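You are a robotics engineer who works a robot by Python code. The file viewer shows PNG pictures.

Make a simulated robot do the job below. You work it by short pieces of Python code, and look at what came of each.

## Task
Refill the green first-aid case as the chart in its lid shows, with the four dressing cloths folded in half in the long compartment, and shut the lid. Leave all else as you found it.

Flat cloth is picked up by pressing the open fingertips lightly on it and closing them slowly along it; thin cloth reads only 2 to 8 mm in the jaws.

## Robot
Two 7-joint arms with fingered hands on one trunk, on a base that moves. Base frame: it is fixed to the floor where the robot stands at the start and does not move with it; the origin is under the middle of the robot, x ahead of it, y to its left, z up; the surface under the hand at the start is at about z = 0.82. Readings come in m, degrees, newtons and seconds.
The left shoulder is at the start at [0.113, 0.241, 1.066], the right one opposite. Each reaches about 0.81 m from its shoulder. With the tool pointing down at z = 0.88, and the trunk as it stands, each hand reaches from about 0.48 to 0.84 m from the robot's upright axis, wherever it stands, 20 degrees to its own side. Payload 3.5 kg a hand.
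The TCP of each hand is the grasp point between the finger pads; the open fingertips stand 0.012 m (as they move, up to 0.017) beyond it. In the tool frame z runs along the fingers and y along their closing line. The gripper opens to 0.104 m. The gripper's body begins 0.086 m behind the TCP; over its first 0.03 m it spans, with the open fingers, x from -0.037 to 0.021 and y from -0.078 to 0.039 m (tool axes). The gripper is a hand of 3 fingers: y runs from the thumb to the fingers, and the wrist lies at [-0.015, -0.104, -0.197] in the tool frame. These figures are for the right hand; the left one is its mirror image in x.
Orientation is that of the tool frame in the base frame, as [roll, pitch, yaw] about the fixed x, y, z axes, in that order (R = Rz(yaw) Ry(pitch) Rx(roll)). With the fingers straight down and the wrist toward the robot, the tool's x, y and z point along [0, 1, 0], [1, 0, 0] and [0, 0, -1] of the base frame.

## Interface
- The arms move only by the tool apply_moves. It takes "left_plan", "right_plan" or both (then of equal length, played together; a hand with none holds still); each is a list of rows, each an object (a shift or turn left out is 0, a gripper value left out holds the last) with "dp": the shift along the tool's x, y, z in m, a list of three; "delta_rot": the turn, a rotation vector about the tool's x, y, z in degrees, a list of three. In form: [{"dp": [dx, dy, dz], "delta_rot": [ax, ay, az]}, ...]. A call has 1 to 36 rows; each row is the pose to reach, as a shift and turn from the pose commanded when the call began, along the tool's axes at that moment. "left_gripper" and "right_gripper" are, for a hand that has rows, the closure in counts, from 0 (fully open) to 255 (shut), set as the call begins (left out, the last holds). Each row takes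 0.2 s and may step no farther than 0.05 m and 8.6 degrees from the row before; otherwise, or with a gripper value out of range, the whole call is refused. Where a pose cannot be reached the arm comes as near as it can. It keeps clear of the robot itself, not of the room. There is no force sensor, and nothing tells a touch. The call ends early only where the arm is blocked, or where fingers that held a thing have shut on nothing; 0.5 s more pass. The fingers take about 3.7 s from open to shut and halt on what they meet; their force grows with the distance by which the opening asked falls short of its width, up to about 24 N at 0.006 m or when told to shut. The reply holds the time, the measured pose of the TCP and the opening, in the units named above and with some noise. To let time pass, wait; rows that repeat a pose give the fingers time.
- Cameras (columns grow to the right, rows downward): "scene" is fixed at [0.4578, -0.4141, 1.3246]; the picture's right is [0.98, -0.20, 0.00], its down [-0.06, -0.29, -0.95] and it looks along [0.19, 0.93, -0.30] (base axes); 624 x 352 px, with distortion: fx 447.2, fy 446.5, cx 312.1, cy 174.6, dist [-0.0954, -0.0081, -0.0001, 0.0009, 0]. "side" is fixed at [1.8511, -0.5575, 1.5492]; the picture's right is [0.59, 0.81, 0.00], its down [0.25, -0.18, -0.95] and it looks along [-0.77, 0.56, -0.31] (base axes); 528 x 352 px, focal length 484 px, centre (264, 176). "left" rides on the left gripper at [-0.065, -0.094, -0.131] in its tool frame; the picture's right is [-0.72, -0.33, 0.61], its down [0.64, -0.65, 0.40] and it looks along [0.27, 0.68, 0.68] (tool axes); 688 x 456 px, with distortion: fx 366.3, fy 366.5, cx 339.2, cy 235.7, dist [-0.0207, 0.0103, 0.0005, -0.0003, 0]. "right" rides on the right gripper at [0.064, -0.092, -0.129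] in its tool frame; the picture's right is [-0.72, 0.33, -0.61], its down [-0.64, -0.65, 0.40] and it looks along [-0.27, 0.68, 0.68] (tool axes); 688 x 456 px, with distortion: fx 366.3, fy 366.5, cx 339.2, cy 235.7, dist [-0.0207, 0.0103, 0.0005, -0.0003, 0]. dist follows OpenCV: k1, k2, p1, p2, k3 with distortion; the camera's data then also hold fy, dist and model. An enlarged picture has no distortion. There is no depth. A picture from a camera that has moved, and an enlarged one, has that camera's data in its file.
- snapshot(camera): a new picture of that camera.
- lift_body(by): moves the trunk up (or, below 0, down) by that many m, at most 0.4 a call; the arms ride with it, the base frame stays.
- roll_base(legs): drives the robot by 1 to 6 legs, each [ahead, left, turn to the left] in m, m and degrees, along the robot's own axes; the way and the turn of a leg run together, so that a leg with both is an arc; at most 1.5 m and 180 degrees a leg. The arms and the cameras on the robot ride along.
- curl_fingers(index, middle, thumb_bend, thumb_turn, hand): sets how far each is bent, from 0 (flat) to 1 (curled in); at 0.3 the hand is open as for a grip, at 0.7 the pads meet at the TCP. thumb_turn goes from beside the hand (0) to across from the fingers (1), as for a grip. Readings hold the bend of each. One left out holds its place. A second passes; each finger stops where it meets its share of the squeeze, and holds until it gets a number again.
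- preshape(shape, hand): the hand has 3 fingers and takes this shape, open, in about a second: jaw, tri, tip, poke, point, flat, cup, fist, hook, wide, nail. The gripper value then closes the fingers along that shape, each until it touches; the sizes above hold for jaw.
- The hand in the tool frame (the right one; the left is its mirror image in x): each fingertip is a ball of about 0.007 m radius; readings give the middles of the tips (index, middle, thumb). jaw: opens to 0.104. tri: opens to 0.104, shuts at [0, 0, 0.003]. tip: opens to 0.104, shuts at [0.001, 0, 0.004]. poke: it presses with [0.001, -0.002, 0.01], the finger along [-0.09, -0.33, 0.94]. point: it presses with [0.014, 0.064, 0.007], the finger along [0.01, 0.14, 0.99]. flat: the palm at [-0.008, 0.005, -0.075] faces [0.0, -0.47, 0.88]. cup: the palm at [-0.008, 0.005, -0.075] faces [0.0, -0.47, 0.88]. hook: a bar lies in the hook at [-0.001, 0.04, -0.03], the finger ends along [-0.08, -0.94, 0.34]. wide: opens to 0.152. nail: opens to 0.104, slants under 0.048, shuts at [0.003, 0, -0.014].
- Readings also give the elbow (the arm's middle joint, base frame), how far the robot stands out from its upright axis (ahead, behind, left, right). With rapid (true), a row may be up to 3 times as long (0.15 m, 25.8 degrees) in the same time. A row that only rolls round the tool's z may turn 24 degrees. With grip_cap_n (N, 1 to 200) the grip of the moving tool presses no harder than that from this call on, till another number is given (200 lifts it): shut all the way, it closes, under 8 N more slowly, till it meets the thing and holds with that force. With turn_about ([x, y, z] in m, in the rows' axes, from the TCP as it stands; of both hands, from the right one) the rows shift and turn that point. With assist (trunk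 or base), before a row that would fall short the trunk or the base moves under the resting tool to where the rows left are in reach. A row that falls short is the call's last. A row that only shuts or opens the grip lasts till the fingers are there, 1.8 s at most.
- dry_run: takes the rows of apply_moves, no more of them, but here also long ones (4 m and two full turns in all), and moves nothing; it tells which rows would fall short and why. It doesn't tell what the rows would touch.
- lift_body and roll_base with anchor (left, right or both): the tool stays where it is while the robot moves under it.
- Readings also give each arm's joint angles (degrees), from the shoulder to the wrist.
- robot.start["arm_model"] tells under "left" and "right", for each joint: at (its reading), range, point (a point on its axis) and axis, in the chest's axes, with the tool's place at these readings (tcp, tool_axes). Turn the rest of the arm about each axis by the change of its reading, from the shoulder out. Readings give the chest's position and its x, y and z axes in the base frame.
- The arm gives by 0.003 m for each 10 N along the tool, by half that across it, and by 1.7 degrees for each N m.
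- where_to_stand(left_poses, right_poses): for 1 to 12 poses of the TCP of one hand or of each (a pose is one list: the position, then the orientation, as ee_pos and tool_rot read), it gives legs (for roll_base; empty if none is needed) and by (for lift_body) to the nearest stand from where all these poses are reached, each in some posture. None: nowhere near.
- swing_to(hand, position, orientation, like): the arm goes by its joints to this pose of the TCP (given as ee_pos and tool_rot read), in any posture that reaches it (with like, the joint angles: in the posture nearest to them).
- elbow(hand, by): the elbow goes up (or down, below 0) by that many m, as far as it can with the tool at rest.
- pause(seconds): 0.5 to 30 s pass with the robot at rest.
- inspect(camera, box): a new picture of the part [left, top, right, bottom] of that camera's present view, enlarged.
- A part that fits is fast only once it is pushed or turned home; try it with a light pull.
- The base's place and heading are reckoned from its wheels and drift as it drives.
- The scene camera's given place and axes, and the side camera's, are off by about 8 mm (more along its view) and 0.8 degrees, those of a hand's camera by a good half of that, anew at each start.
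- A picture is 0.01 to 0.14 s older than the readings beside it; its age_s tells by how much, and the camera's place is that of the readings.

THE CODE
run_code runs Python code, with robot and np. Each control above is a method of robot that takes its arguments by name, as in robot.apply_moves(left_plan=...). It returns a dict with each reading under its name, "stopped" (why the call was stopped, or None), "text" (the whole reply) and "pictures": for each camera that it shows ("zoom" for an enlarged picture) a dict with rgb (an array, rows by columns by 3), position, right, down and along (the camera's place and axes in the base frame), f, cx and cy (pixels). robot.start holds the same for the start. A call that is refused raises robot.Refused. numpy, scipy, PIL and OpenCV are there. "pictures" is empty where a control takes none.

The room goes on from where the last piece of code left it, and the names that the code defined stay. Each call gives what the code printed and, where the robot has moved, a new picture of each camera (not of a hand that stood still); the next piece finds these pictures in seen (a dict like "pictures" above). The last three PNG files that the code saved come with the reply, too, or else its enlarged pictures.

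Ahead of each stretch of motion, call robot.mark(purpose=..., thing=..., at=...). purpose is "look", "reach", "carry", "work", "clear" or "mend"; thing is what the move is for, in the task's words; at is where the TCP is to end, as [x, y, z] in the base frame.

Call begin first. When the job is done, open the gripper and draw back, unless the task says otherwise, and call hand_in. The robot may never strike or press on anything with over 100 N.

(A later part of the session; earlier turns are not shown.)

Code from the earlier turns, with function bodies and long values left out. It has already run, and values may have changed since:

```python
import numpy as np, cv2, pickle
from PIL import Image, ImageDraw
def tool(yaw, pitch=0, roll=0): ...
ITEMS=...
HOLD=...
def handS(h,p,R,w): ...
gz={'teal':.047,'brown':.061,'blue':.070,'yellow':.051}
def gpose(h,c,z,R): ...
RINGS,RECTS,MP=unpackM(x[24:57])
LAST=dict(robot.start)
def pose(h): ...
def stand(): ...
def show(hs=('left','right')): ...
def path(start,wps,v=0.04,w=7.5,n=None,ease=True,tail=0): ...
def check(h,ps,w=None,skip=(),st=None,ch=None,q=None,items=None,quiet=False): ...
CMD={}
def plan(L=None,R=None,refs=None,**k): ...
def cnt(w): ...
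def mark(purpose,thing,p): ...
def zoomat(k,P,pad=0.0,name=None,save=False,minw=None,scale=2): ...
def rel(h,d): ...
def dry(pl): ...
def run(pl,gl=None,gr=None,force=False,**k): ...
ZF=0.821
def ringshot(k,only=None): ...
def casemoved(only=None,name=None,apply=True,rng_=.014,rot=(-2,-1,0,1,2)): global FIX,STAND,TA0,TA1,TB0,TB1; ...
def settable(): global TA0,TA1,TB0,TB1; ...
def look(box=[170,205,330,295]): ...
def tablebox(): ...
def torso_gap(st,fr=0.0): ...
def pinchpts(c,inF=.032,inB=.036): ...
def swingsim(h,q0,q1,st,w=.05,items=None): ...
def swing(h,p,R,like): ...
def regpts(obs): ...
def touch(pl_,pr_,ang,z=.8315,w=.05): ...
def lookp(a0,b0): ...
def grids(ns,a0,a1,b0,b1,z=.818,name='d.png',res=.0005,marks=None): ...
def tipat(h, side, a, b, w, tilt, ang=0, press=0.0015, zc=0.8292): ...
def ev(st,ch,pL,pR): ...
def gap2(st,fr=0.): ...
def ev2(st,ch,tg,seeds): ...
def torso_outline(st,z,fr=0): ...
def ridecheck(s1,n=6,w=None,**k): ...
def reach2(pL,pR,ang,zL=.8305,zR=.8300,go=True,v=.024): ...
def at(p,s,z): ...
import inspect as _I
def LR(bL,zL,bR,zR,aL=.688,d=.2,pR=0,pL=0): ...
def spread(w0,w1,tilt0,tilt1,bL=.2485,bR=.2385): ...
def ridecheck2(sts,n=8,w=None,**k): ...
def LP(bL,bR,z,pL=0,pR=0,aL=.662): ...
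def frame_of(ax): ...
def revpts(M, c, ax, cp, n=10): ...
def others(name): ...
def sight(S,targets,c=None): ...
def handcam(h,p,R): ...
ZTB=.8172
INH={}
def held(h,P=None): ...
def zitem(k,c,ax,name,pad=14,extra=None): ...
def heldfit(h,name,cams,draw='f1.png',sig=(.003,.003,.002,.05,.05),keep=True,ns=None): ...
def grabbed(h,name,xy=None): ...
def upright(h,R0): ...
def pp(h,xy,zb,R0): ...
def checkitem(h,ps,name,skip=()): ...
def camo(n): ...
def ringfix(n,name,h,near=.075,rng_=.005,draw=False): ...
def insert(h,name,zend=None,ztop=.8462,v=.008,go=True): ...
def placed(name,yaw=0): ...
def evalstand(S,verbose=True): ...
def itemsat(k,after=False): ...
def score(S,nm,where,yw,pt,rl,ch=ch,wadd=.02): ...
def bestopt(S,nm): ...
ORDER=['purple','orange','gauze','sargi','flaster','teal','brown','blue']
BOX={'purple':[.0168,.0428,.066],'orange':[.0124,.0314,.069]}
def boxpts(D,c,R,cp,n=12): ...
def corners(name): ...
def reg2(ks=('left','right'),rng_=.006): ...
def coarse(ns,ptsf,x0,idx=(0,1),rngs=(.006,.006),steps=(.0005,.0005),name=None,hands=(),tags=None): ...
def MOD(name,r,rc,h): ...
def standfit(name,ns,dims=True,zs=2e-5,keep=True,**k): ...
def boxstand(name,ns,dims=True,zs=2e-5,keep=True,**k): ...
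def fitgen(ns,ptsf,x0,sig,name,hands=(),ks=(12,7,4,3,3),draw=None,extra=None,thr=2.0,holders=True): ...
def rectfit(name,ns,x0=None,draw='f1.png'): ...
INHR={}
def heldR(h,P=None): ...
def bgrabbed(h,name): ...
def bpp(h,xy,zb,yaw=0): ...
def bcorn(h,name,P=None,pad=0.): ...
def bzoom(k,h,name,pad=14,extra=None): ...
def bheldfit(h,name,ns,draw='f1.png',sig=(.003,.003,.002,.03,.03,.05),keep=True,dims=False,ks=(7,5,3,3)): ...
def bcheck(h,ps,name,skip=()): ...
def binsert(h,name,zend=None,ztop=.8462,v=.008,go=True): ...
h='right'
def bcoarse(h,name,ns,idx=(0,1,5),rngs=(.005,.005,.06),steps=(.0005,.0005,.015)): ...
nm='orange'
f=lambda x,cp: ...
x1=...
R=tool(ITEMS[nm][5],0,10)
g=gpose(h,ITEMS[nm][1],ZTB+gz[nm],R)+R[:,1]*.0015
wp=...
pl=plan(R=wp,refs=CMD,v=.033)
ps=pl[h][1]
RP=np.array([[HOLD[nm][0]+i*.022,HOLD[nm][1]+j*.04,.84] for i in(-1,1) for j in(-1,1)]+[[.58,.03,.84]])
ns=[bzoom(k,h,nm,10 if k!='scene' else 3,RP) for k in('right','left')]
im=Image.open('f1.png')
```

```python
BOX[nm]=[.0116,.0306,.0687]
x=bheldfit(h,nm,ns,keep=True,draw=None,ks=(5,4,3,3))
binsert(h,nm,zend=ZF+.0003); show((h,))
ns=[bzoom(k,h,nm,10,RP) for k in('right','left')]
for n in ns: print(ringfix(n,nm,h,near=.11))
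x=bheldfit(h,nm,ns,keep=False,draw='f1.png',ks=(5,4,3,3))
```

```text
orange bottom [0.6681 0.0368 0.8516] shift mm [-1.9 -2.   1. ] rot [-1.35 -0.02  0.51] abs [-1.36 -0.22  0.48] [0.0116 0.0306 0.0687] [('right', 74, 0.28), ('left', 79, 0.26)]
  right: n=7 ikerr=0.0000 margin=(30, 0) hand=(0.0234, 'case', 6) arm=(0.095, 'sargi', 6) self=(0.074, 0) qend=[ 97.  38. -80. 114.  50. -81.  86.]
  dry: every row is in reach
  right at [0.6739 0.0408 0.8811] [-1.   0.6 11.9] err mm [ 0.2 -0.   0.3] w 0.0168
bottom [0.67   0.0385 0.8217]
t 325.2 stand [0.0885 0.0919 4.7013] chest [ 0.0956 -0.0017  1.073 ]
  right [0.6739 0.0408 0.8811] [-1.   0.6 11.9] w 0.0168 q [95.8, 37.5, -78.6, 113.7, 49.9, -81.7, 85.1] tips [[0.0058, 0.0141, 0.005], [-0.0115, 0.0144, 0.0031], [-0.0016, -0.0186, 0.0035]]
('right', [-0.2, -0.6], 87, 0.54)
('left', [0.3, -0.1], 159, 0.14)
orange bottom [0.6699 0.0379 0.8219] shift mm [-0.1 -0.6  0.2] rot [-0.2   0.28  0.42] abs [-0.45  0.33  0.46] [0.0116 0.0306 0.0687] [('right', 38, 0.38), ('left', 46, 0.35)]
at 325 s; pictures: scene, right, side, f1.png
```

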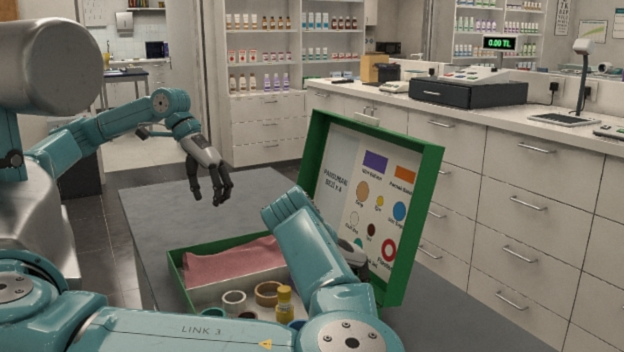

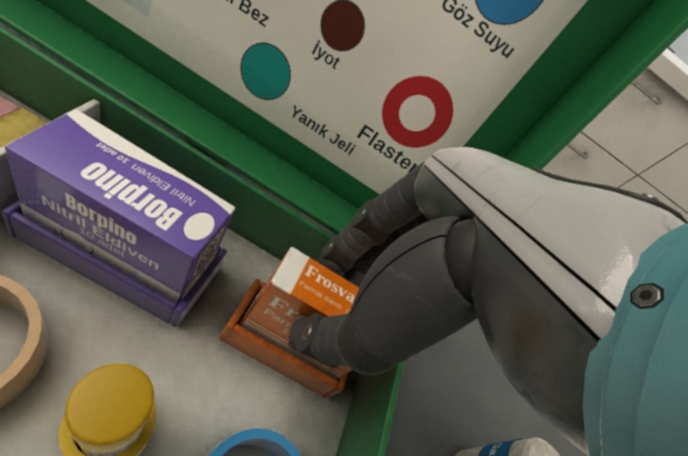

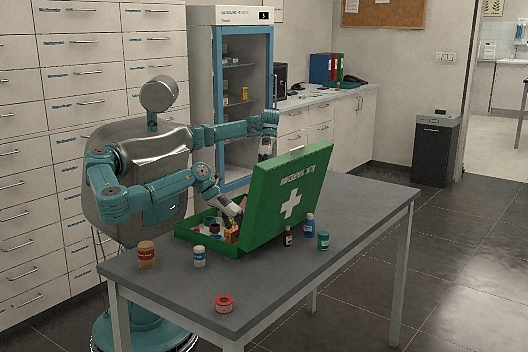

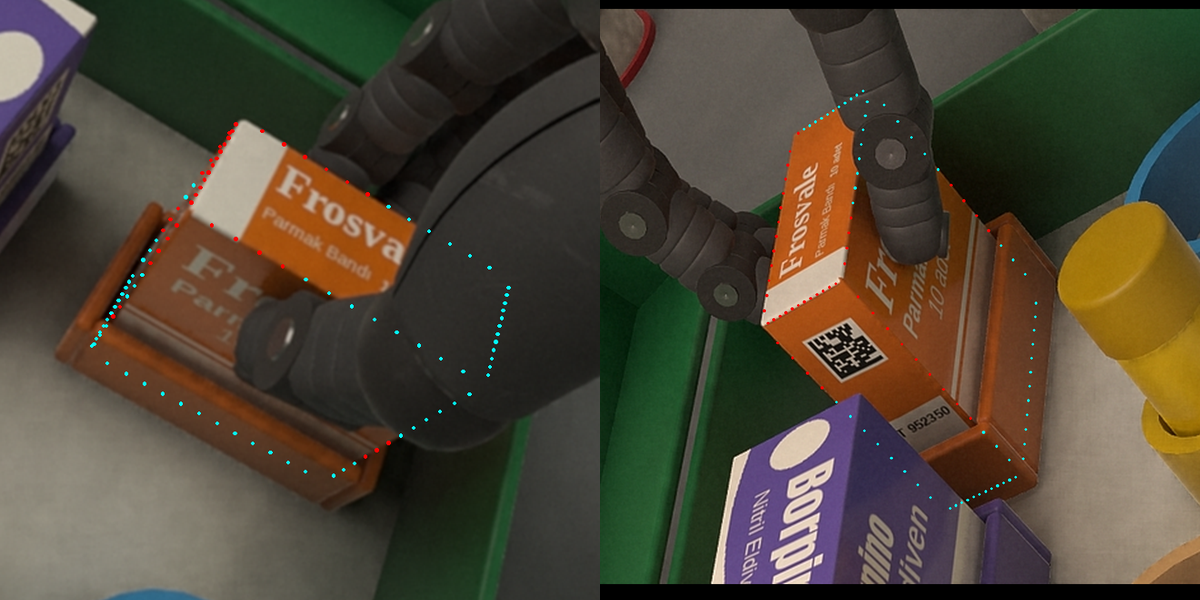

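```python
placed(nm); INH.pop(h); INHR.pop(h); print(ORDER)
S=stand()
for n2 in('gauze','sargi'):
    for pt,rl in((0,0),(0,10),(0,20),(10,10)):
        print(n2,pt,rl,'pick',[(y,round(float(score(S,n2,0,y,pt,rl)))) for y in(-20,0,20,40,55,70)],'place',[(y,round(float(score(S,n2,1,y,pt,rl)))) for y in(-20,0,20,40,60,75)])
```

```text
['purple', 'orange', 'gauze', 'sargi', 'flaster', 'teal', 'brown', 'blue']
gauze 0 0 pick [(-20, 17), (0, 22), (20, 24), (40, 30), (55, 37), (70, 44)] place [(-20, -98), (0, 5), (20, 17), (40, 13), (60, -50), (75, -50)]
gauze 0 10 pick [(-20, 19), (0, 22), (20, 28), (40, 37), (55, 46), (70, 43)] place [(-20, 5), (0, 11), (20, 18), (40, 15), (60, -50), (75, -50)]
gauze 0 20 pick [(-20, 17), (0, 23), (20, 32), (40, 45), (55, 47), (70, 36)] place [(-20, 2), (0, 15), (20, 15), (40, 18), (60, 12), (75, -50)]
gauze 10 10 pick [(-20, 13), (0, 14), (20, 21), (40, 32), (55, 41), (70, 44)] place [(-20, -98), (0, 3), (20, 12), (40, 13), (60, 19), (75, 18)]
sargi 0 0 pick [(-20, -98), (0, -98), (20, 3), (40, 11), (55, 17), (70, 23)] place [(-20, -98), (0, 11), (20, 23), (40, 30), (60, 32), (75, 31)]
sargi 0 10 pick [(-20, -98), (0, 1), (20, 9), (40, 18), (55, 25), (70, 32)] place [(-20, 12), (0, 18), (20, 20), (40, 28), (60, 33), (75, 29)]
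sargi 0 20 pick [(-20, -98), (0, 5), (20, 16), (40, 26), (55, 34), (70, 36)] place [(-20, 9), (0, 19), (20, 18), (40, 24), (60, 34), (75, 27)]
sargi 10 10 pick [(-20, -99), (0, -98), (20, 4), (40, 16), (55, 24), (70, 31)] place [(-20, 12), (0, -50), (20, 22), (40, 25), (60, 33), (75, 17)]
at 325 s; pictures: none, as the robot has not moved
```

```python
def release(h,thing,w,dz=.03,dxy=(0,0)):
    p0,R0=CMD[h]; up=(p0+[dxy[0],dxy[1],dz],R0); ps=[CMD[h]]+path(CMD[h],[up],n=2,ease=False); check(h,ps,w=w)
    mark('clear',thing,up[0]); run({h:(CMD[h],ps)},*((None,cnt(w)) if h=='right' else (cnt(w),None)))
release(h,'orange plaster box',.04,dxy=(-.002,0))
nm='gauze'; R=tool(22,0,10); g=gpose(h,ITEMS[nm][1],ZTB+gz[nm],R)+R[:,1]*.0015
pl=plan(R=[(np.array([.668,.0,.922]),tool(5,0,11)),(g+[0,.02,.047],tool(19,0,10)),(g+[0,0,.038],R)],refs=CMD,v=.033)
check(h,pl[h][1],w=.056); mark('reach','gauze roll',g); run(pl,None,cnt(.055)); show((h,))
ns=[zoomat('right',corners(nm),14)]
x=standfit(nm,ns,dims=False,hands=(h,),draw='f1.png',keep=False)
```

```text
right: n=3 ikerr=0.0000 margin=(30, 0) hand=(0.0031, 'orange', 0) arm=(0.0912, 'sargi', 0) self=(0.074, 1) qend=[ 99.  37. -77. 114.  54. -84.  84.]
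  dry: every row is in reach
  right at [0.6713 0.0408 0.9102] [-1.   0.6 11.9] err mm [-0.4 -0.1 -0.6] w 0.04
  right: n=7 ikerr=0.0000 margin=(26, 3) hand=(0.0214, 'gauze', 6) arm=(0.1114, 'sargi', 0) self=(0.078, 0) qend=[ 94.  67. -71. 115.  78. -64.  36.]
  dry: every row is in reach
  right at [ 0.6557 -0.1079  0.9069] [21.9  0.1 10.2] err mm [ 0.1 -0.6  0.3] w 0.0545
t 329.3 stand [0.0885 0.0919 4.7013] chest [ 0.0957 -0.0016  1.0728]
  right [ 0.6557 -0.1079  0.9069] [21.9  0.1 10.2] w 0.0545 q [93.5, 66.8, -70.2, 115.5, 77.8, -63.8, 36.0] tips [[0.0057, 0.0339, 0.0044], [-0.0117, 0.0338, 0.0043], [-0.0001, -0.0355, 0.0023]]
gauze [ 0.6545 -0.1082  0.8172  0.0169  0.0169  0.06  ] [('right', 43, 0.38)]
at 329 s; pictures: scene, right, side, f1.png
```

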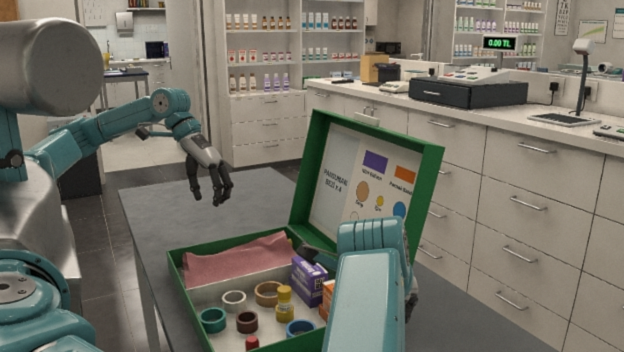

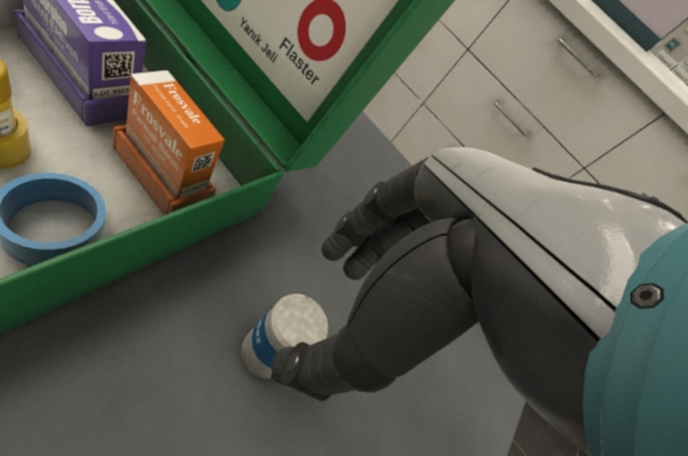

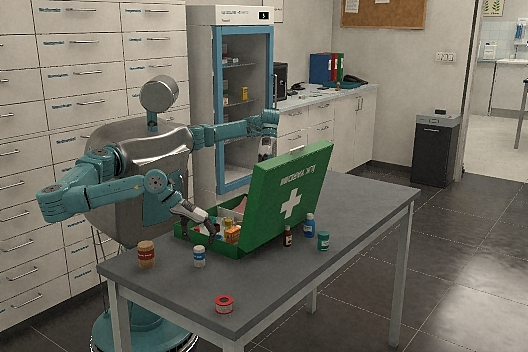

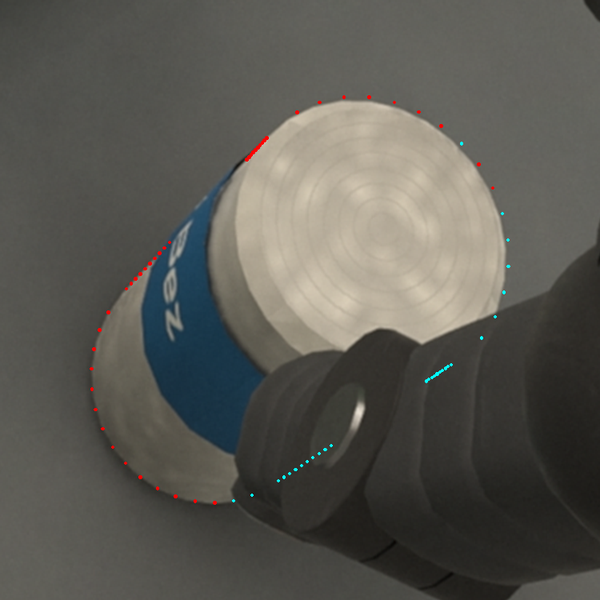

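```python
ITEMS[nm][1]=tuple(x[:2]); g=gpose(h,ITEMS[nm][1],ZTB+gz[nm],R)+R[:,1]*.0015
pl=plan(R=[(g,R)],refs=CMD,v=.02); check(h,pl[h][1],w=.055,skip=(nm,)); run(pl)
run(plan(R=[(g,R)],refs=CMD,n=1),None,255,grip_cap_n=15); show((h,))
grabbed(h,nm); ns=heldfit(h,nm,['right'],sig=(.003,.003,2e-5,.03,.03))
```

```text
right: n=4 ikerr=0.0000 margin=(28, 0) hand=(0.0375, 'table', 3) arm=(0.1143, 'sargi', 3) self=(0.107, 0) qend=[ 89.  67. -72. 116.  73. -59.  37.]
  dry: every row is in reach
  right at [ 0.6551 -0.1064  0.8686] [21.9  0.1 10.2] err mm [-0.2 -0.3  0. ] w 0.0545
  dry: every row is in reach
  right at [ 0.6552 -0.1066  0.8686] [21.9  0.1 10.2] err mm [-0.2 -0.4  0. ] w 0.0274
t 332.3 stand [0.0885 0.0919 4.7013] chest [ 0.0962 -0.0016  1.0718]
  right [ 0.6552 -0.1066  0.8686] [21.9  0.1 10.2] w 0.0274 q [90.9, 67.3, -74.5, 116.0, 73.5, -58.3, 37.3] tips [[0.0064, 0.0193, 0.0042], [-0.0121, 0.0202, 0.0041], [0.0004, -0.0222, 0.0033]]
gauze bottom [ 0.6544 -0.1076  0.8172] shift mm [-0.2  0.7  0. ] tilt deg [-0.5 -1.3] [('right', 42, 0.14)]
at 332 s; pictures: scene, right, side, f1.png
```

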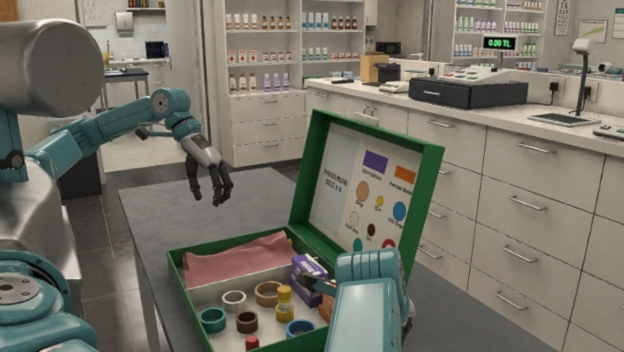

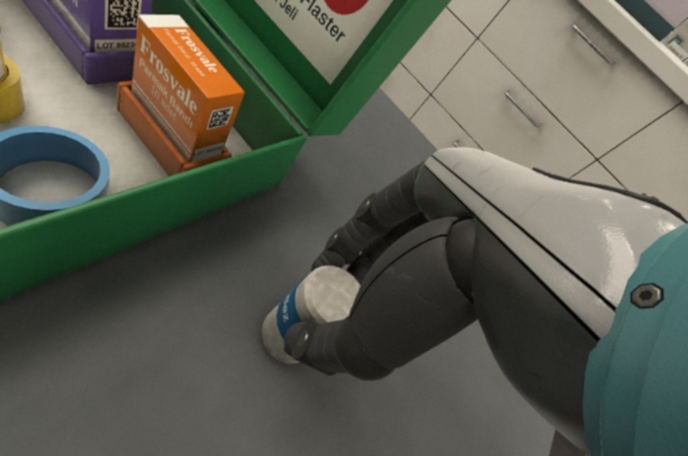

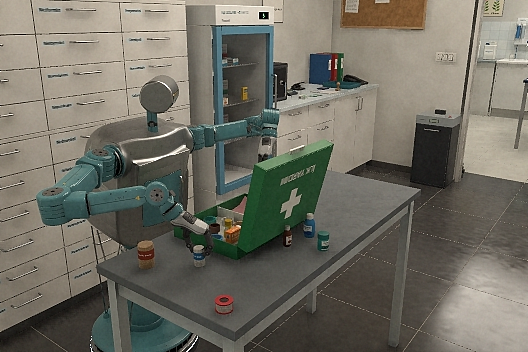

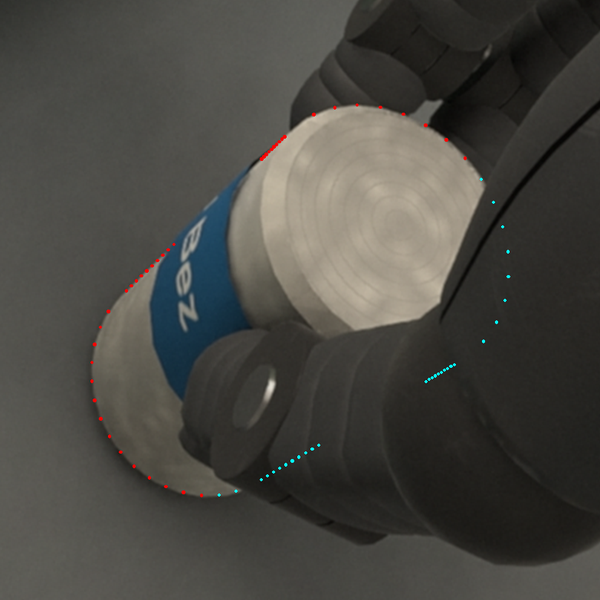

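```python
R0=tool(20,0,10)
wp=[(CMD[h][0]+[-.002,0,.032],CMD[h][1]),pp(h,(.63,-.07),.884,R0),pp(h,(.575,.005),.892,R0),pp(h,(.535,.11),.887,R0),pp(h,(.5245,.16),.876,R0),pp(h,HOLD[nm],.862,R0),pp(h,HOLD[nm],.8505,R0)]
pl=plan(R=wp,refs=CMD,v=.035); ps=pl[h][1]
check(h,ps,w=.034,skip=(nm,)); checkitem(h,ps,nm); print(len(ps)); print(np.array([held(h,P)[0] for P in ps]).round(3)); dry(pl)
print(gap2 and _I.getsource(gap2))
```

```text
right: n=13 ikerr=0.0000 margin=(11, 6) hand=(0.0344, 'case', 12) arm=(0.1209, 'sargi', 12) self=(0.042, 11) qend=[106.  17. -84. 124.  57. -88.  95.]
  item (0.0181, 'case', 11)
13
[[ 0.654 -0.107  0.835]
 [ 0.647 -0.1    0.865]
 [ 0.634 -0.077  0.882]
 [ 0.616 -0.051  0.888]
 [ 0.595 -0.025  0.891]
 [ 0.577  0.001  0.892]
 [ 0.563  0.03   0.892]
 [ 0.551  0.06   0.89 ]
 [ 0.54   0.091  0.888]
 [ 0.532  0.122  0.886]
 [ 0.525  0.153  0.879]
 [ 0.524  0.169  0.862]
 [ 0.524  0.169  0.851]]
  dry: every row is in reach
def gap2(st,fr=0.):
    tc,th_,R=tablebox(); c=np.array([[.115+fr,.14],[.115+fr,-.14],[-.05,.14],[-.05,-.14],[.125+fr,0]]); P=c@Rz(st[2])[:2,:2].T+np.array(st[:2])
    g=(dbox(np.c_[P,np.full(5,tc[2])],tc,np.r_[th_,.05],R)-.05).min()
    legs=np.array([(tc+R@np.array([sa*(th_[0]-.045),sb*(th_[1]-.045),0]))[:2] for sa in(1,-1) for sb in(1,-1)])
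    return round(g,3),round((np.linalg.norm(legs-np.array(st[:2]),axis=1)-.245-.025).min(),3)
at 332 s; pictures: scene, side
```

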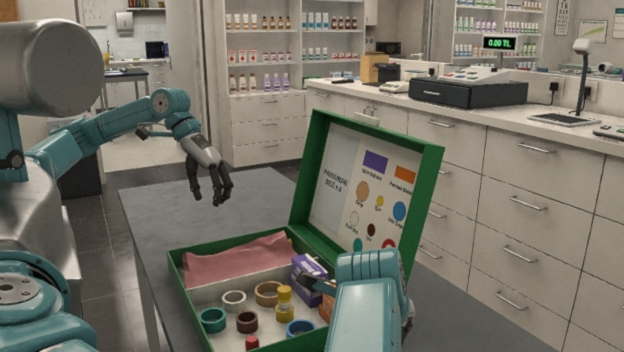

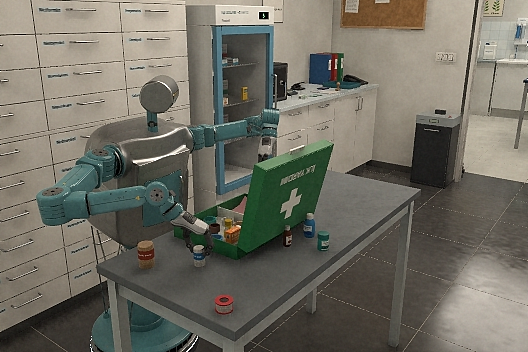

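```python
def handgap(ps,h='right',w=.04):
    o='left' if h=='right' else 'right'; A=handS(o,*pose(o),LAST[o+'_grip_width'])
    return round(min((np.linalg.norm(A[:,None,:3]-B[None,:,:3],axis=2)-A[:,None,3]-B[None,:,3]).min() for B in(handS(h,p,R,w) for p,R in ps)),3)
print(handgap(ps)); assert handgap(ps)>.04
mark('carry','gauze roll',pp(h,HOLD[nm],ZF,R0)[0]); run(pl); show((h,))
def hover(h,nm,cams=('right','left'),keep=False,sig=(.003,.003,.002,.05,.05),near=.09):
    r=RINGS[nm][2]+.008; RP=np.array([[HOLD[nm][0]+i*r,HOLD[nm][1]+j*r,z] for i in(-1,1) for j in(-1,1) for z in(.835,)])
    ns=[zitem(k,*held(h),nm,16 if k in('left','right') else 5,RP) for k in cams]
    for n in ns: print(ringfix(n,nm,h,near=near))
    heldfit(h,nm,None,ns=ns,keep=keep,sig=sig); im=Image.open('f1.png'); im.resize((min(1900,int(im.width*1.5)),int(im.height*min(1900/im.width,1.5))),Image.LANCZOS).save('f1.png'); return ns
ns=hover(h,nm)
```

```text
0.129
  dry: every row is in reach
  right at [0.525  0.171  0.9016] [19.7 -1.1  9. ] err mm [-0.7  0.2 -0.3] w 0.026
t 335.4 stand [0.0885 0.0919 4.7013] chest [ 0.0962 -0.0015  1.0715]
  right [0.525  0.171  0.9016] [19.7 -1.1  9. ] w 0.026 q [103.7, 16.5, -82.6, 124.1, 56.5, -89.6, 93.7] tips [[0.0064, 0.0193, 0.0042], [-0.0121, 0.0202, 0.0041], [-0.0002, -0.0231, 0.0022]]
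('right', [0.0, 0.1], 87, 0.22)
('left', [0.1, 0.1], 207, 0.11)
gauze bottom [0.5231 0.1683 0.8506] shift mm [-0.4 -0.3  0.3] tilt deg [-0.2  0.7] [('right', 40, 0.19), ('left', 46, 0.38)]
at 335 s; pictures: scene, right, side, f1.png
```

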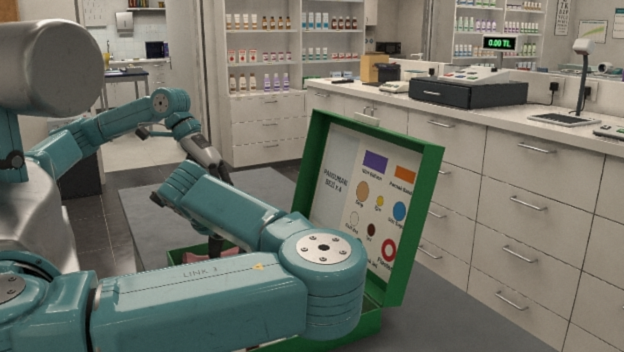

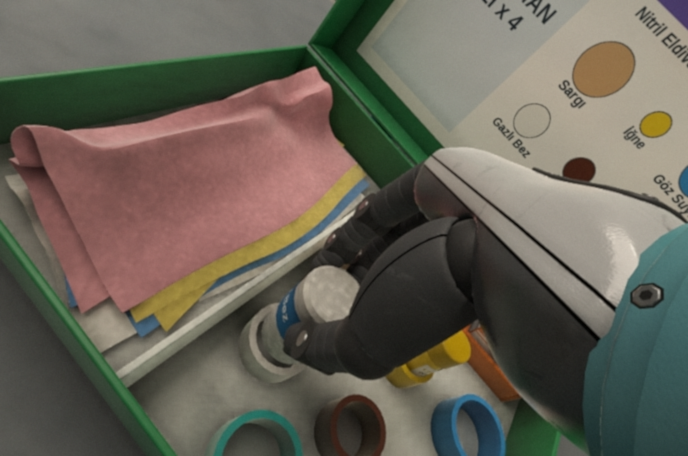

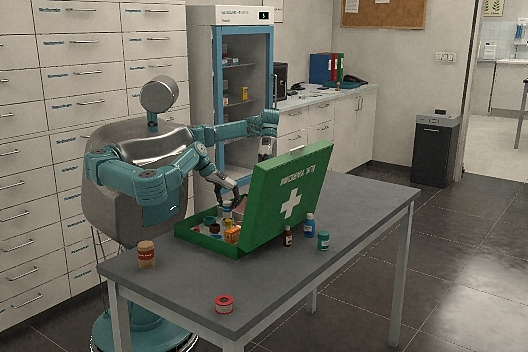

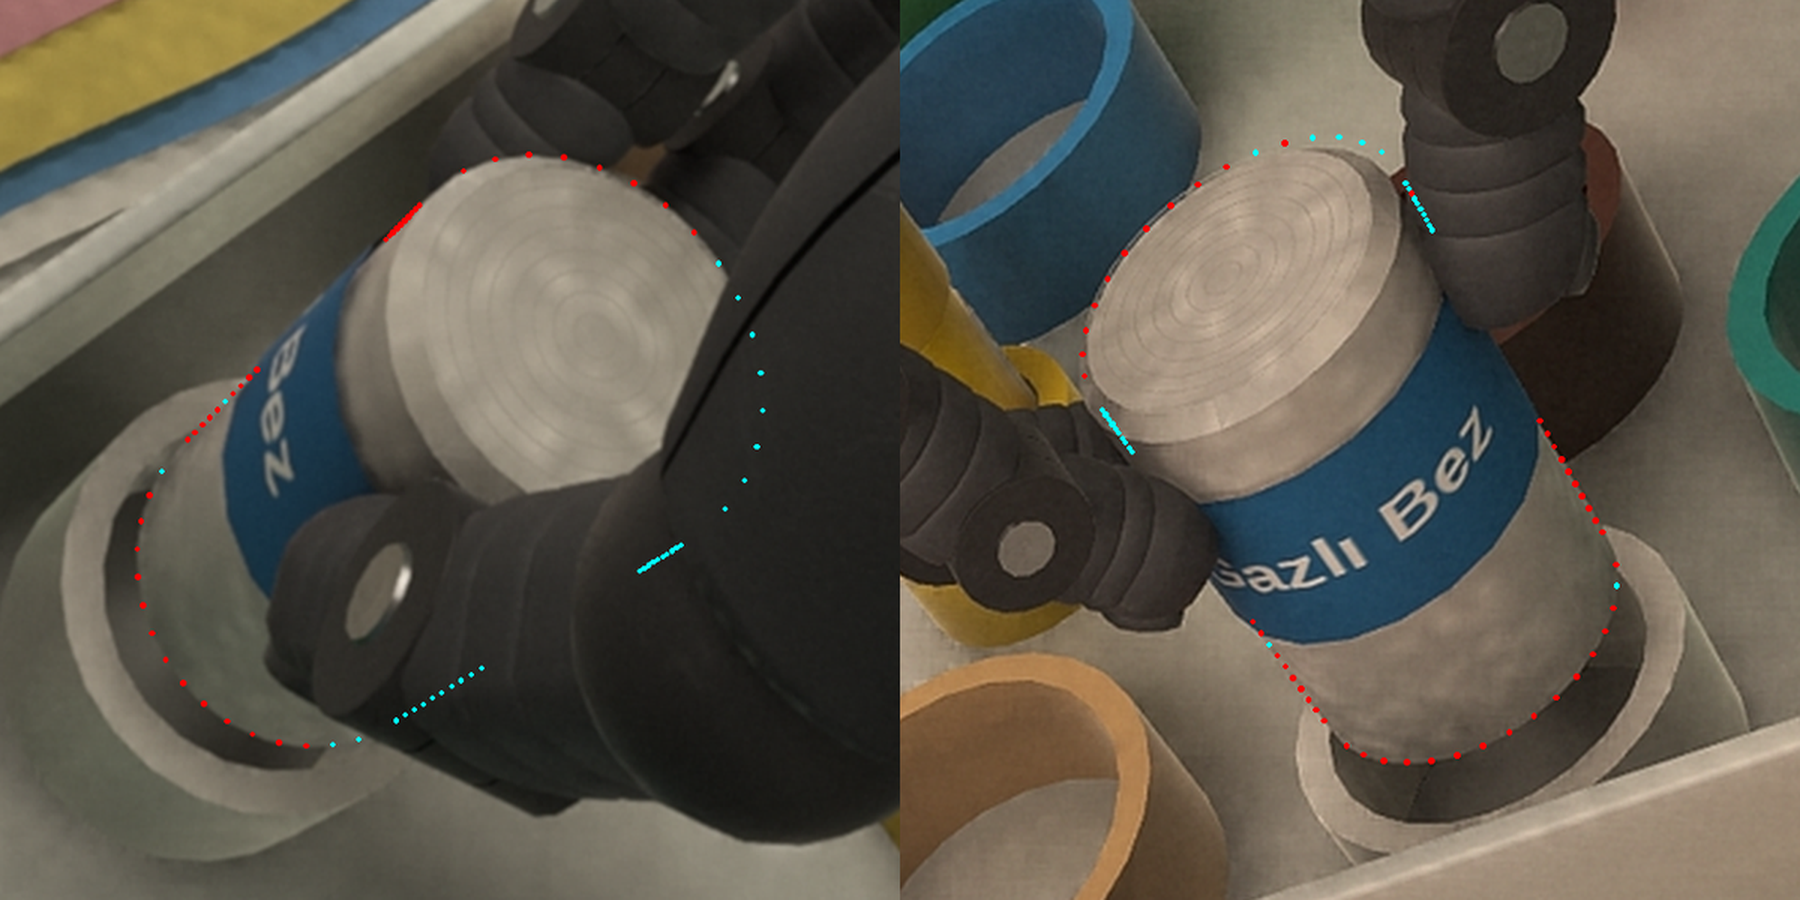

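```python
heldfit(h,nm,None,ns=ns,keep=True,draw=None)
insert(h,nm,zend=ZF+.0003); show((h,))
ns=hover(h,nm)
```

```text
gauze bottom [0.5231 0.1683 0.8506] shift mm [-0.4 -0.3  0.3] tilt deg [-0.2  0.7] [('right', 40, 0.19), ('left', 46, 0.38)]
  right: n=7 ikerr=0.0000 margin=(20, 0) hand=(0.0142, 'case', 6) arm=(0.1007, 'sargi', 6) self=(0.043, 0) qend=[102.  18. -87. 124.  52. -86.  96.]
  dry: every row is in reach
  right at [0.5259 0.1705 0.8725] [19.8 -1.   9.8] err mm [-0.7  0.   0.1] w 0.026
bottom [0.5239 0.1686 0.8214]
t 337.1 stand [0.0885 0.0919 4.7013] chest [ 0.0962 -0.0017  1.0715]
  right [0.5259 0.1705 0.8725] [19.8 -1.   9.8] w 0.026 q [100.0, 17.4, -85.5, 124.6, 51.3, -87.4, 94.3] tips [[0.0064, 0.0193, 0.0042], [-0.0121, 0.0202, 0.0041], [0.0017, -0.0233, 0.0023]]
('right', [0.2, -0.1], 72, 0.21)
('left', [-0.0, 0.1], 154, 0.12)
gauze bottom [0.5221 0.1697 0.821 ] shift mm [-1.8  1.1 -0.5] tilt deg [ 3.  -1.1] [('right', 19, 0.55), ('left', 16, 0.64)]
at 337 s; pictures: scene, right, side, f1.png
```

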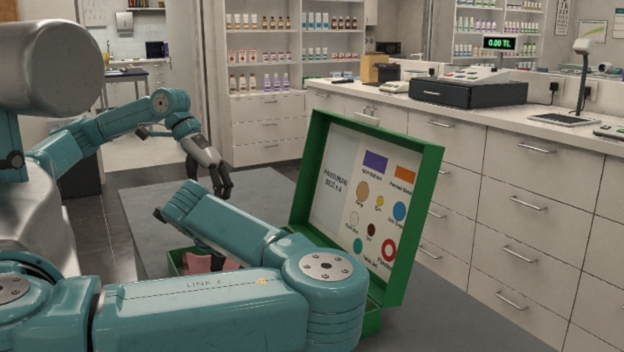

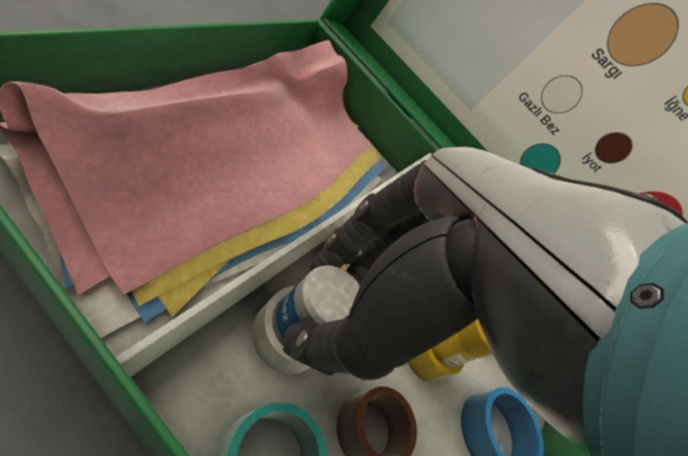

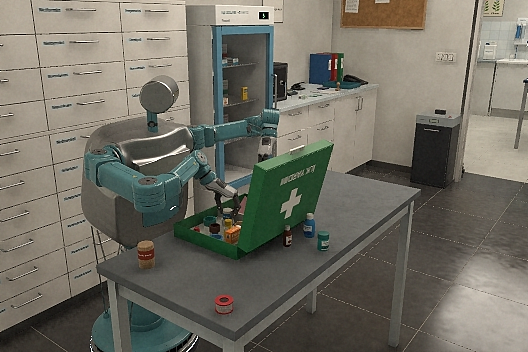

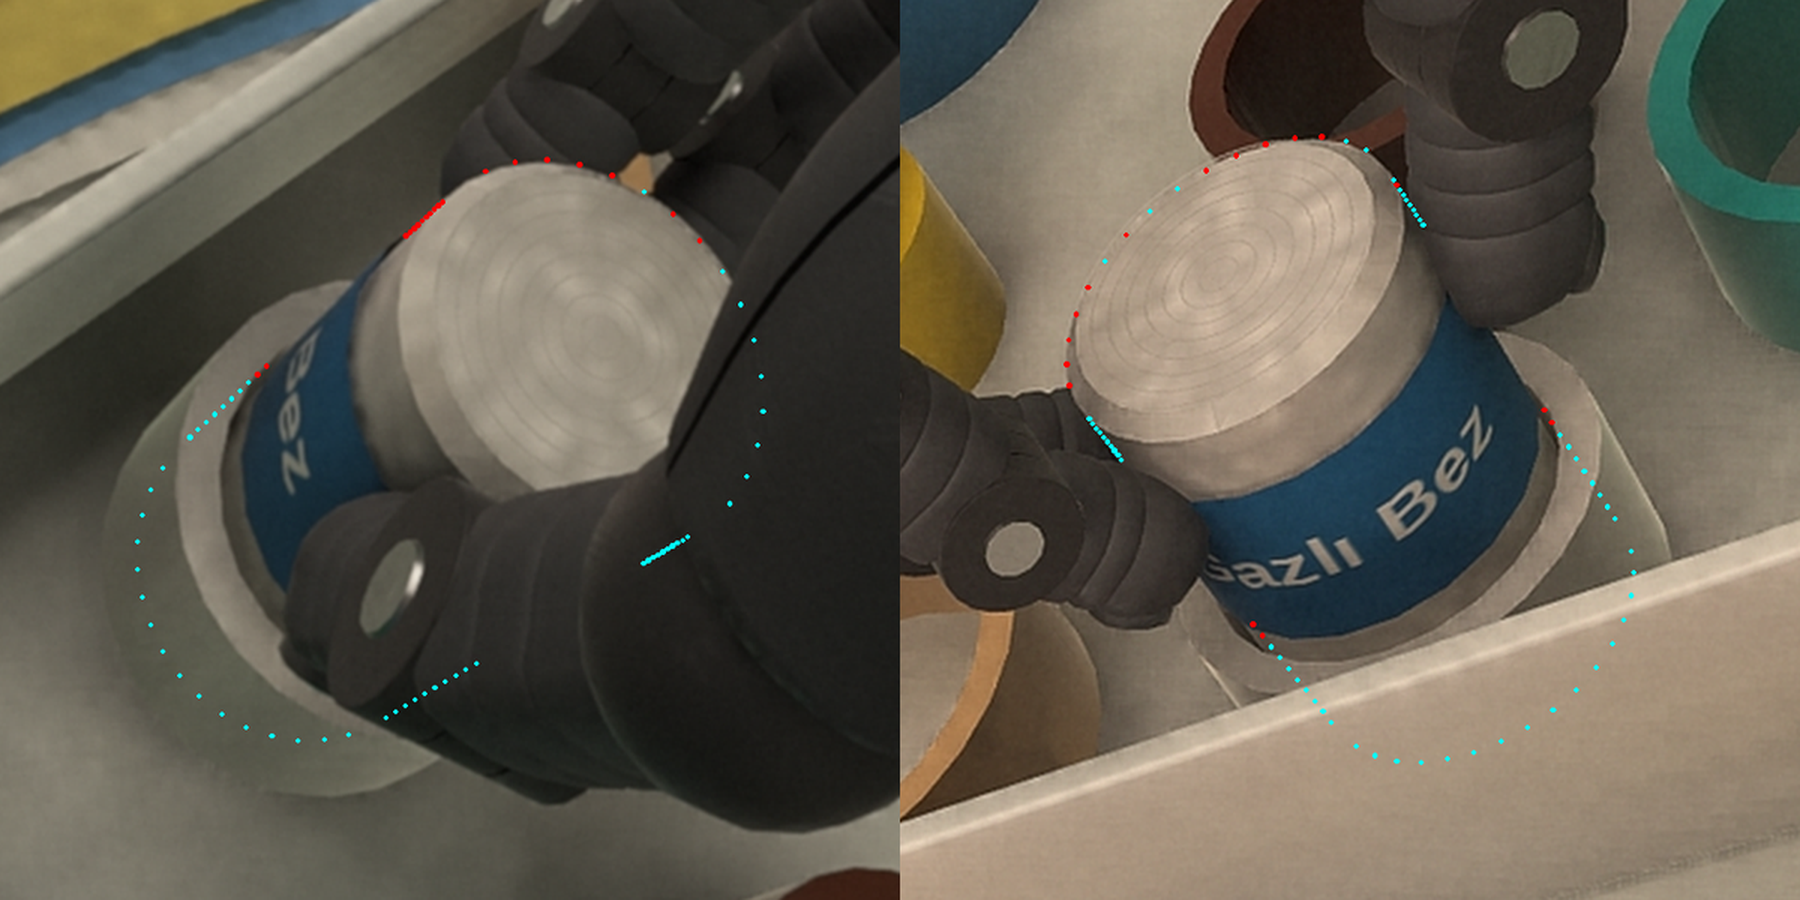

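```python
placed(nm); INH.pop(h)
release(h,'gauze roll',.047,dz=.032,dxy=(-.001,0))
nm='sargi'; R=tool(64,0,10); g=gpose(h,ITEMS[nm][1],ZTB+gz[nm],R)+R[:,1]*.001
pl=plan(R=[(np.array([.527,.13,.922]),tool(26,0,10)),(np.array([.535,-.03,.938]),tool(50,0,10)),(g+[0,.03,.05],tool(63,0,10)),(g+[0,0,.04],R)],refs=CMD,v=.04)
check(h,pl[h][1],w=.069); dry(pl)
```

```text
right: n=3 ikerr=0.0000 margin=(20, 0) hand=(0.0028, 'gauze', 0) arm=(0.0919, 'sargi', 0) self=(0.043, 2) qend=[104.  17. -83. 124.  57. -89.  94.]
  dry: every row is in reach
  right at [0.5251 0.1706 0.9044] [19.8 -0.9  9.7] err mm [-0.5  0.1  0. ] w 0.0442
  right: n=12 ikerr=0.0000 margin=(9, 3) hand=(0.0221, 'sargi', 11) arm=(0.1124, 'sargi', 0) self=(0.05, 0) qend=[ 92.  90. -67. 115. 122. -72. -33.]
  dry: every row is in reach
at 339 s; pictures: scene, right, side
```

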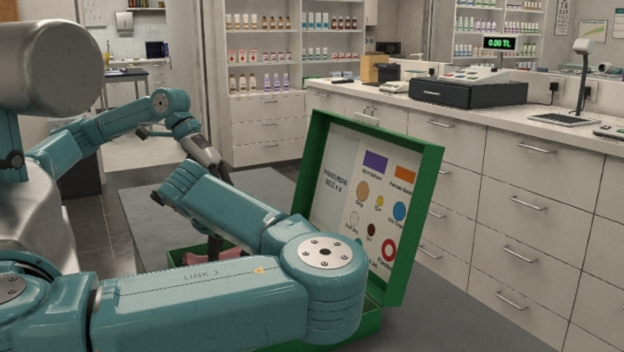

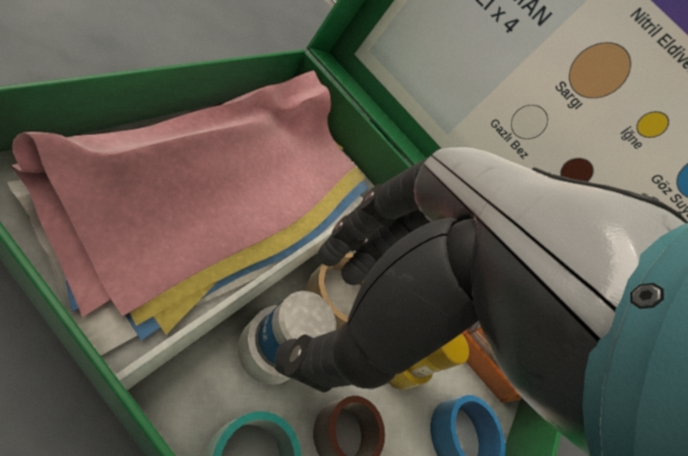

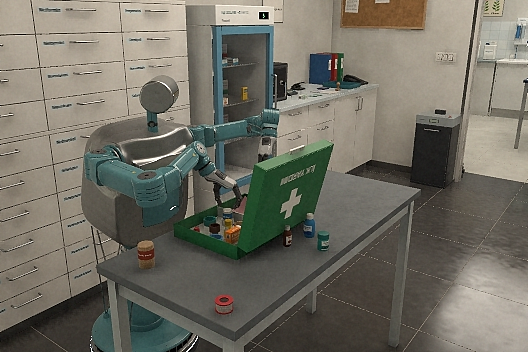

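```python
pl=plan(R=[(np.array([.532,.135,.922]),tool(31,0,10)),(np.array([.548,-.02,.938]),tool(56,0,10)),(g+[.002,.03,.05],tool(63,0,10)),(g+[0,0,.04],R)],refs=CMD,v=.04)
check(h,pl[h][1],w=.069); mark('reach','tan bandage roll',g); run(pl,None,cnt(.069)); show((h,))
ns=[zoomat('right',corners(nm),14)]
x=standfit(nm,ns,dims=False,hands=(h,),draw='f1.png',keep=False)
```

```text
right: n=12 ikerr=0.0000 margin=(15, 2) hand=(0.0221, 'sargi', 11) arm=(0.111, 'sargi', 0) self=(0.049, 0) qend=[ 91.  90. -67. 115. 122. -72. -33.]
  dry: every row is in reach
  right at [ 0.5293 -0.2097  0.9228] [63.9  0.1  9.9] err mm [-0.   0.4  0.2] w 0.0692
t 342.5 stand [0.0885 0.0919 4.7013] chest [ 0.0956 -0.0017  1.0732]
  right [ 0.5293 -0.2097  0.9228] [63.9  0.1  9.9] w 0.0692 q [85.9, 90.5, -62.0, 115.4, 122.3, -71.9, -33.1] tips [[0.0065, 0.0414, 0.0037], [-0.0111, 0.0405, 0.0043], [-0.0002, -0.0419, 0.0026]]
sargi [ 0.5306 -0.2112  0.8172  0.0238  0.0238  0.075 ] [('right', 42, 0.44)]
at 343 s; pictures: scene, right, side, f1.png
```

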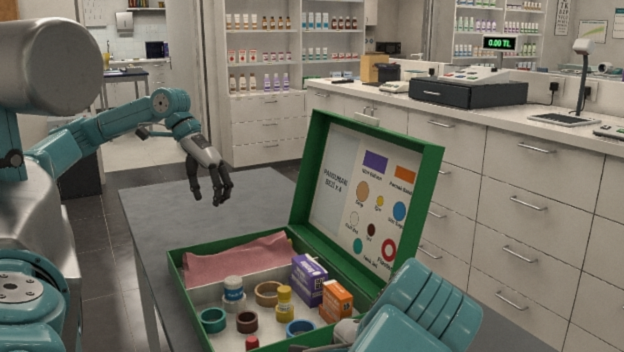

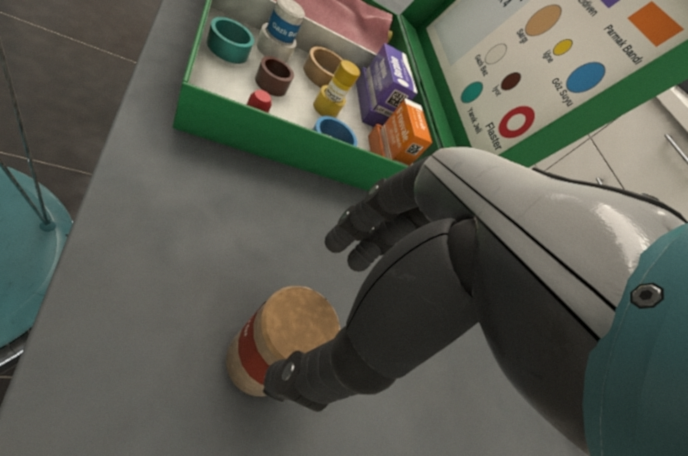

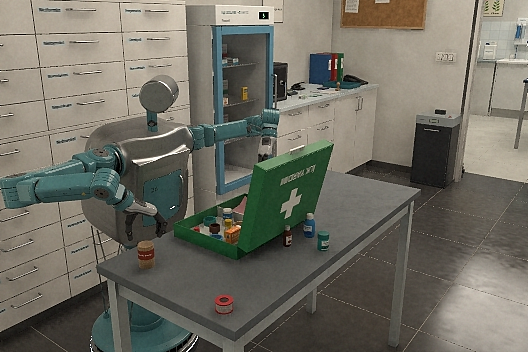

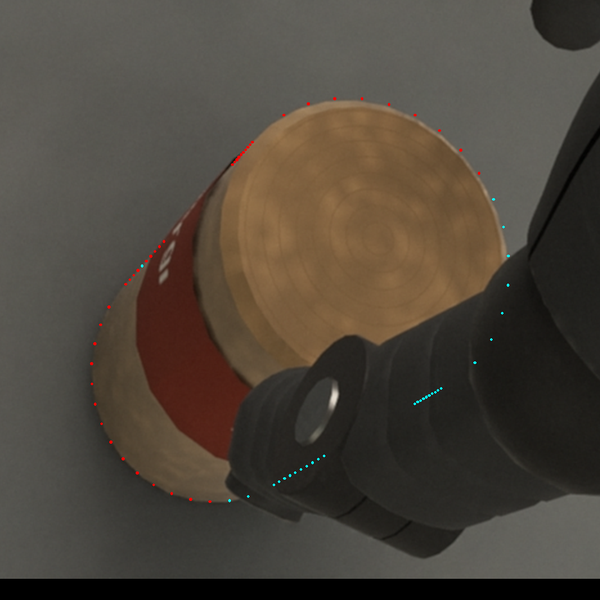

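```python
ITEMS[nm][1]=tuple(x[:2]); gz[nm]=.059; g=gpose(h,ITEMS[nm][1],ZTB+gz[nm],R)+R[:,1]*.001
pl=plan(R=[(g,R)],refs=CMD,v=.02); check(h,pl[h][1],w=.069,skip=(nm,)); run(pl)
run(plan(R=[(g,R)],refs=CMD,n=1),None,255,grip_cap_n=15); show((h,))
grabbed(h,nm); ns=heldfit(h,nm,['right'],sig=(.003,.003,2e-5,.03,.03))
R0=tool(60,0,10)
wp=[(CMD[h][0]+[0,.002,.032],CMD[h][1]),pp(h,(.537,-.15),.882,R0),pp(h,(.56,-.02),.899,R0),pp(h,(.583,.09),.902,R0),pp(h,(.5935,.15),.895,R0),pp(h,HOLD[nm],.875,R0),pp(h,HOLD[nm],.8505,R0)]
pl=plan(R=wp,refs=CMD,v=.036); ps=pl[h][1]
check(h,ps,w=.048,skip=(nm,)); checkitem(h,ps,nm); print(len(ps)); print(np.array([held(h,P)[0] for P in ps]).round(3)); dry(pl); print(handgap(ps))
```

```text
right: n=4 ikerr=0.0000 margin=(28, 1) hand=(0.0505, 'table', 3) arm=(0.2149, 'table', 3) self=(0.12, 0) qend=[ 82.  91. -66. 116. 120. -66. -37.]
  dry: every row is in reach
  right at [ 0.5294 -0.2093  0.8817] [63.9  0.1  9.9] err mm [-0.2  0.4  0.1] w 0.0692
  dry: every row is in reach
  right at [ 0.5296 -0.2091  0.882 ] [63.9  0.1  9.9] err mm [-0.   0.6  0.4] w 0.0403
t 345.6 stand [0.0885 0.0919 4.7013] chest [ 0.0955 -0.0016  1.0732]
  right [ 0.5296 -0.2091  0.882 ] [63.9  0.1  9.9] w 0.0403 q [81.2, 91.1, -65.5, 116.2, 120.5, -65.3, -37.1] tips [[0.0057, 0.0255, 0.0034], [-0.0109, 0.026, 0.0043], [0.0001, -0.0298, 0.0028]]
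sargi bottom [ 0.5299 -0.2111  0.8172] shift mm [-0.7  0.2  0. ] tilt deg [ 0.8 -1.2] [('right', 42, 0.27)]
  right: n=15 ikerr=0.0000 margin=(21, 3) hand=(0.034, 'purple', 14) arm=(0.1647, 'lid', 14) self=(0.053, 12) qend=[ 98.  23. -74. 102.  79. -68.  26.]
  item (0.0172, 'case', 14)
15
[[ 0.53  -0.211  0.835]
 [ 0.531 -0.197  0.864]
 [ 0.535 -0.167  0.877]
 [ 0.539 -0.135  0.885]
 [ 0.544 -0.102  0.891]
 [ 0.55  -0.069  0.895]
 [ 0.557 -0.036  0.898]
 [ 0.563 -0.003  0.9  ]
 [ 0.57   0.03   0.901]
 [ 0.578  0.063  0.902]
 [ 0.584  0.096  0.902]
 [ 0.59   0.129  0.899]
 [ 0.594  0.158  0.887]
 [ 0.594  0.163  0.862]
 [ 0.594  0.163  0.85 ]]
  dry: every row is in reach
0.126
at 346 s; pictures: scene, right, side, f1.png
```

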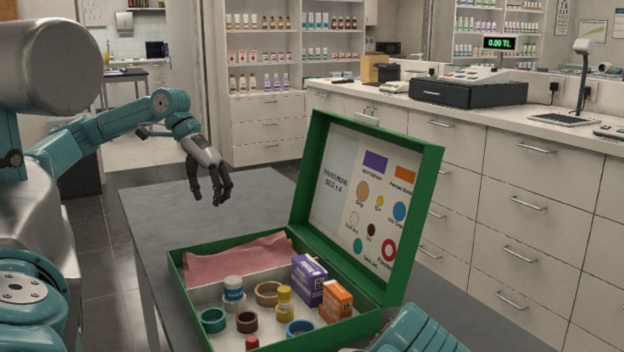

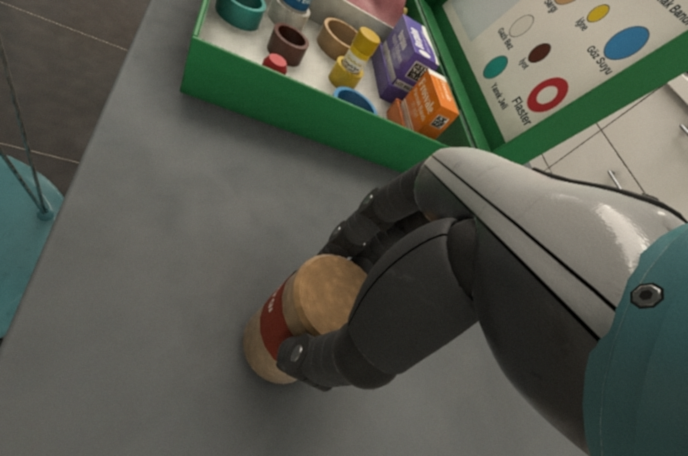

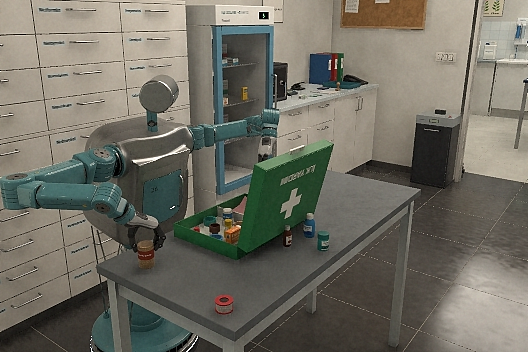

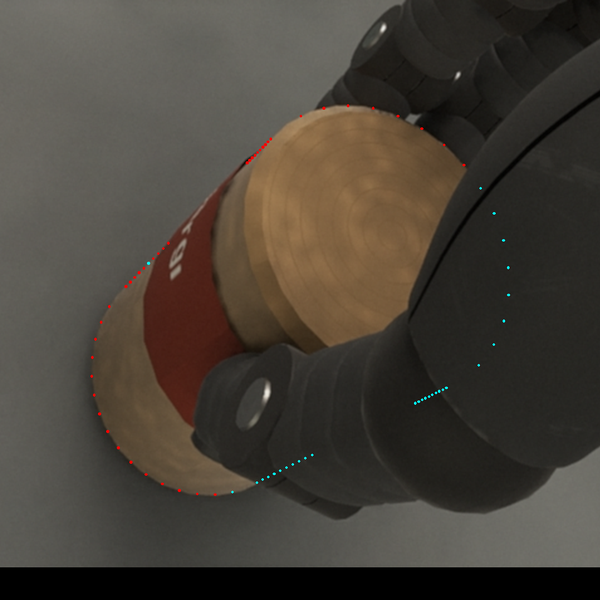

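```python
mark('carry','tan bandage roll',pp(h,HOLD[nm],ZF,R0)[0]); run(pl); show((h,))
ns=hover(h,nm)
```

```text
dry: every row is in reach
  right at [0.5932 0.1666 0.9151] [59.9 -0.8  8.4] err mm [-0.2  0.6 -0.1] w 0.0403
t 349.1 stand [0.0885 0.0919 4.7013] chest [ 0.0958 -0.0016  1.0725]
  right [0.5932 0.1666 0.9151] [59.9 -0.8  8.4] w 0.0403 q [101.3, 23.6, -77.5, 102.2, 81.2, -65.1, 26.7] tips [[0.005, 0.0243, 0.0036], [-0.0109, 0.026, 0.0043], [0.0, -0.0303, 0.0029]]
('right', [0.1, 0.1], 60, 0.28)
('left', [0.1, 0.2], 141, 0.11)
sargi bottom [0.5937 0.1627 0.8511] shift mm [-0.6 -0.2  0.7] tilt deg [ 0.4 -0. ] [('right', 42, 0.25), ('left', 59, 0.53)]
at 349 s; pictures: scene, right, side, f1.png
```

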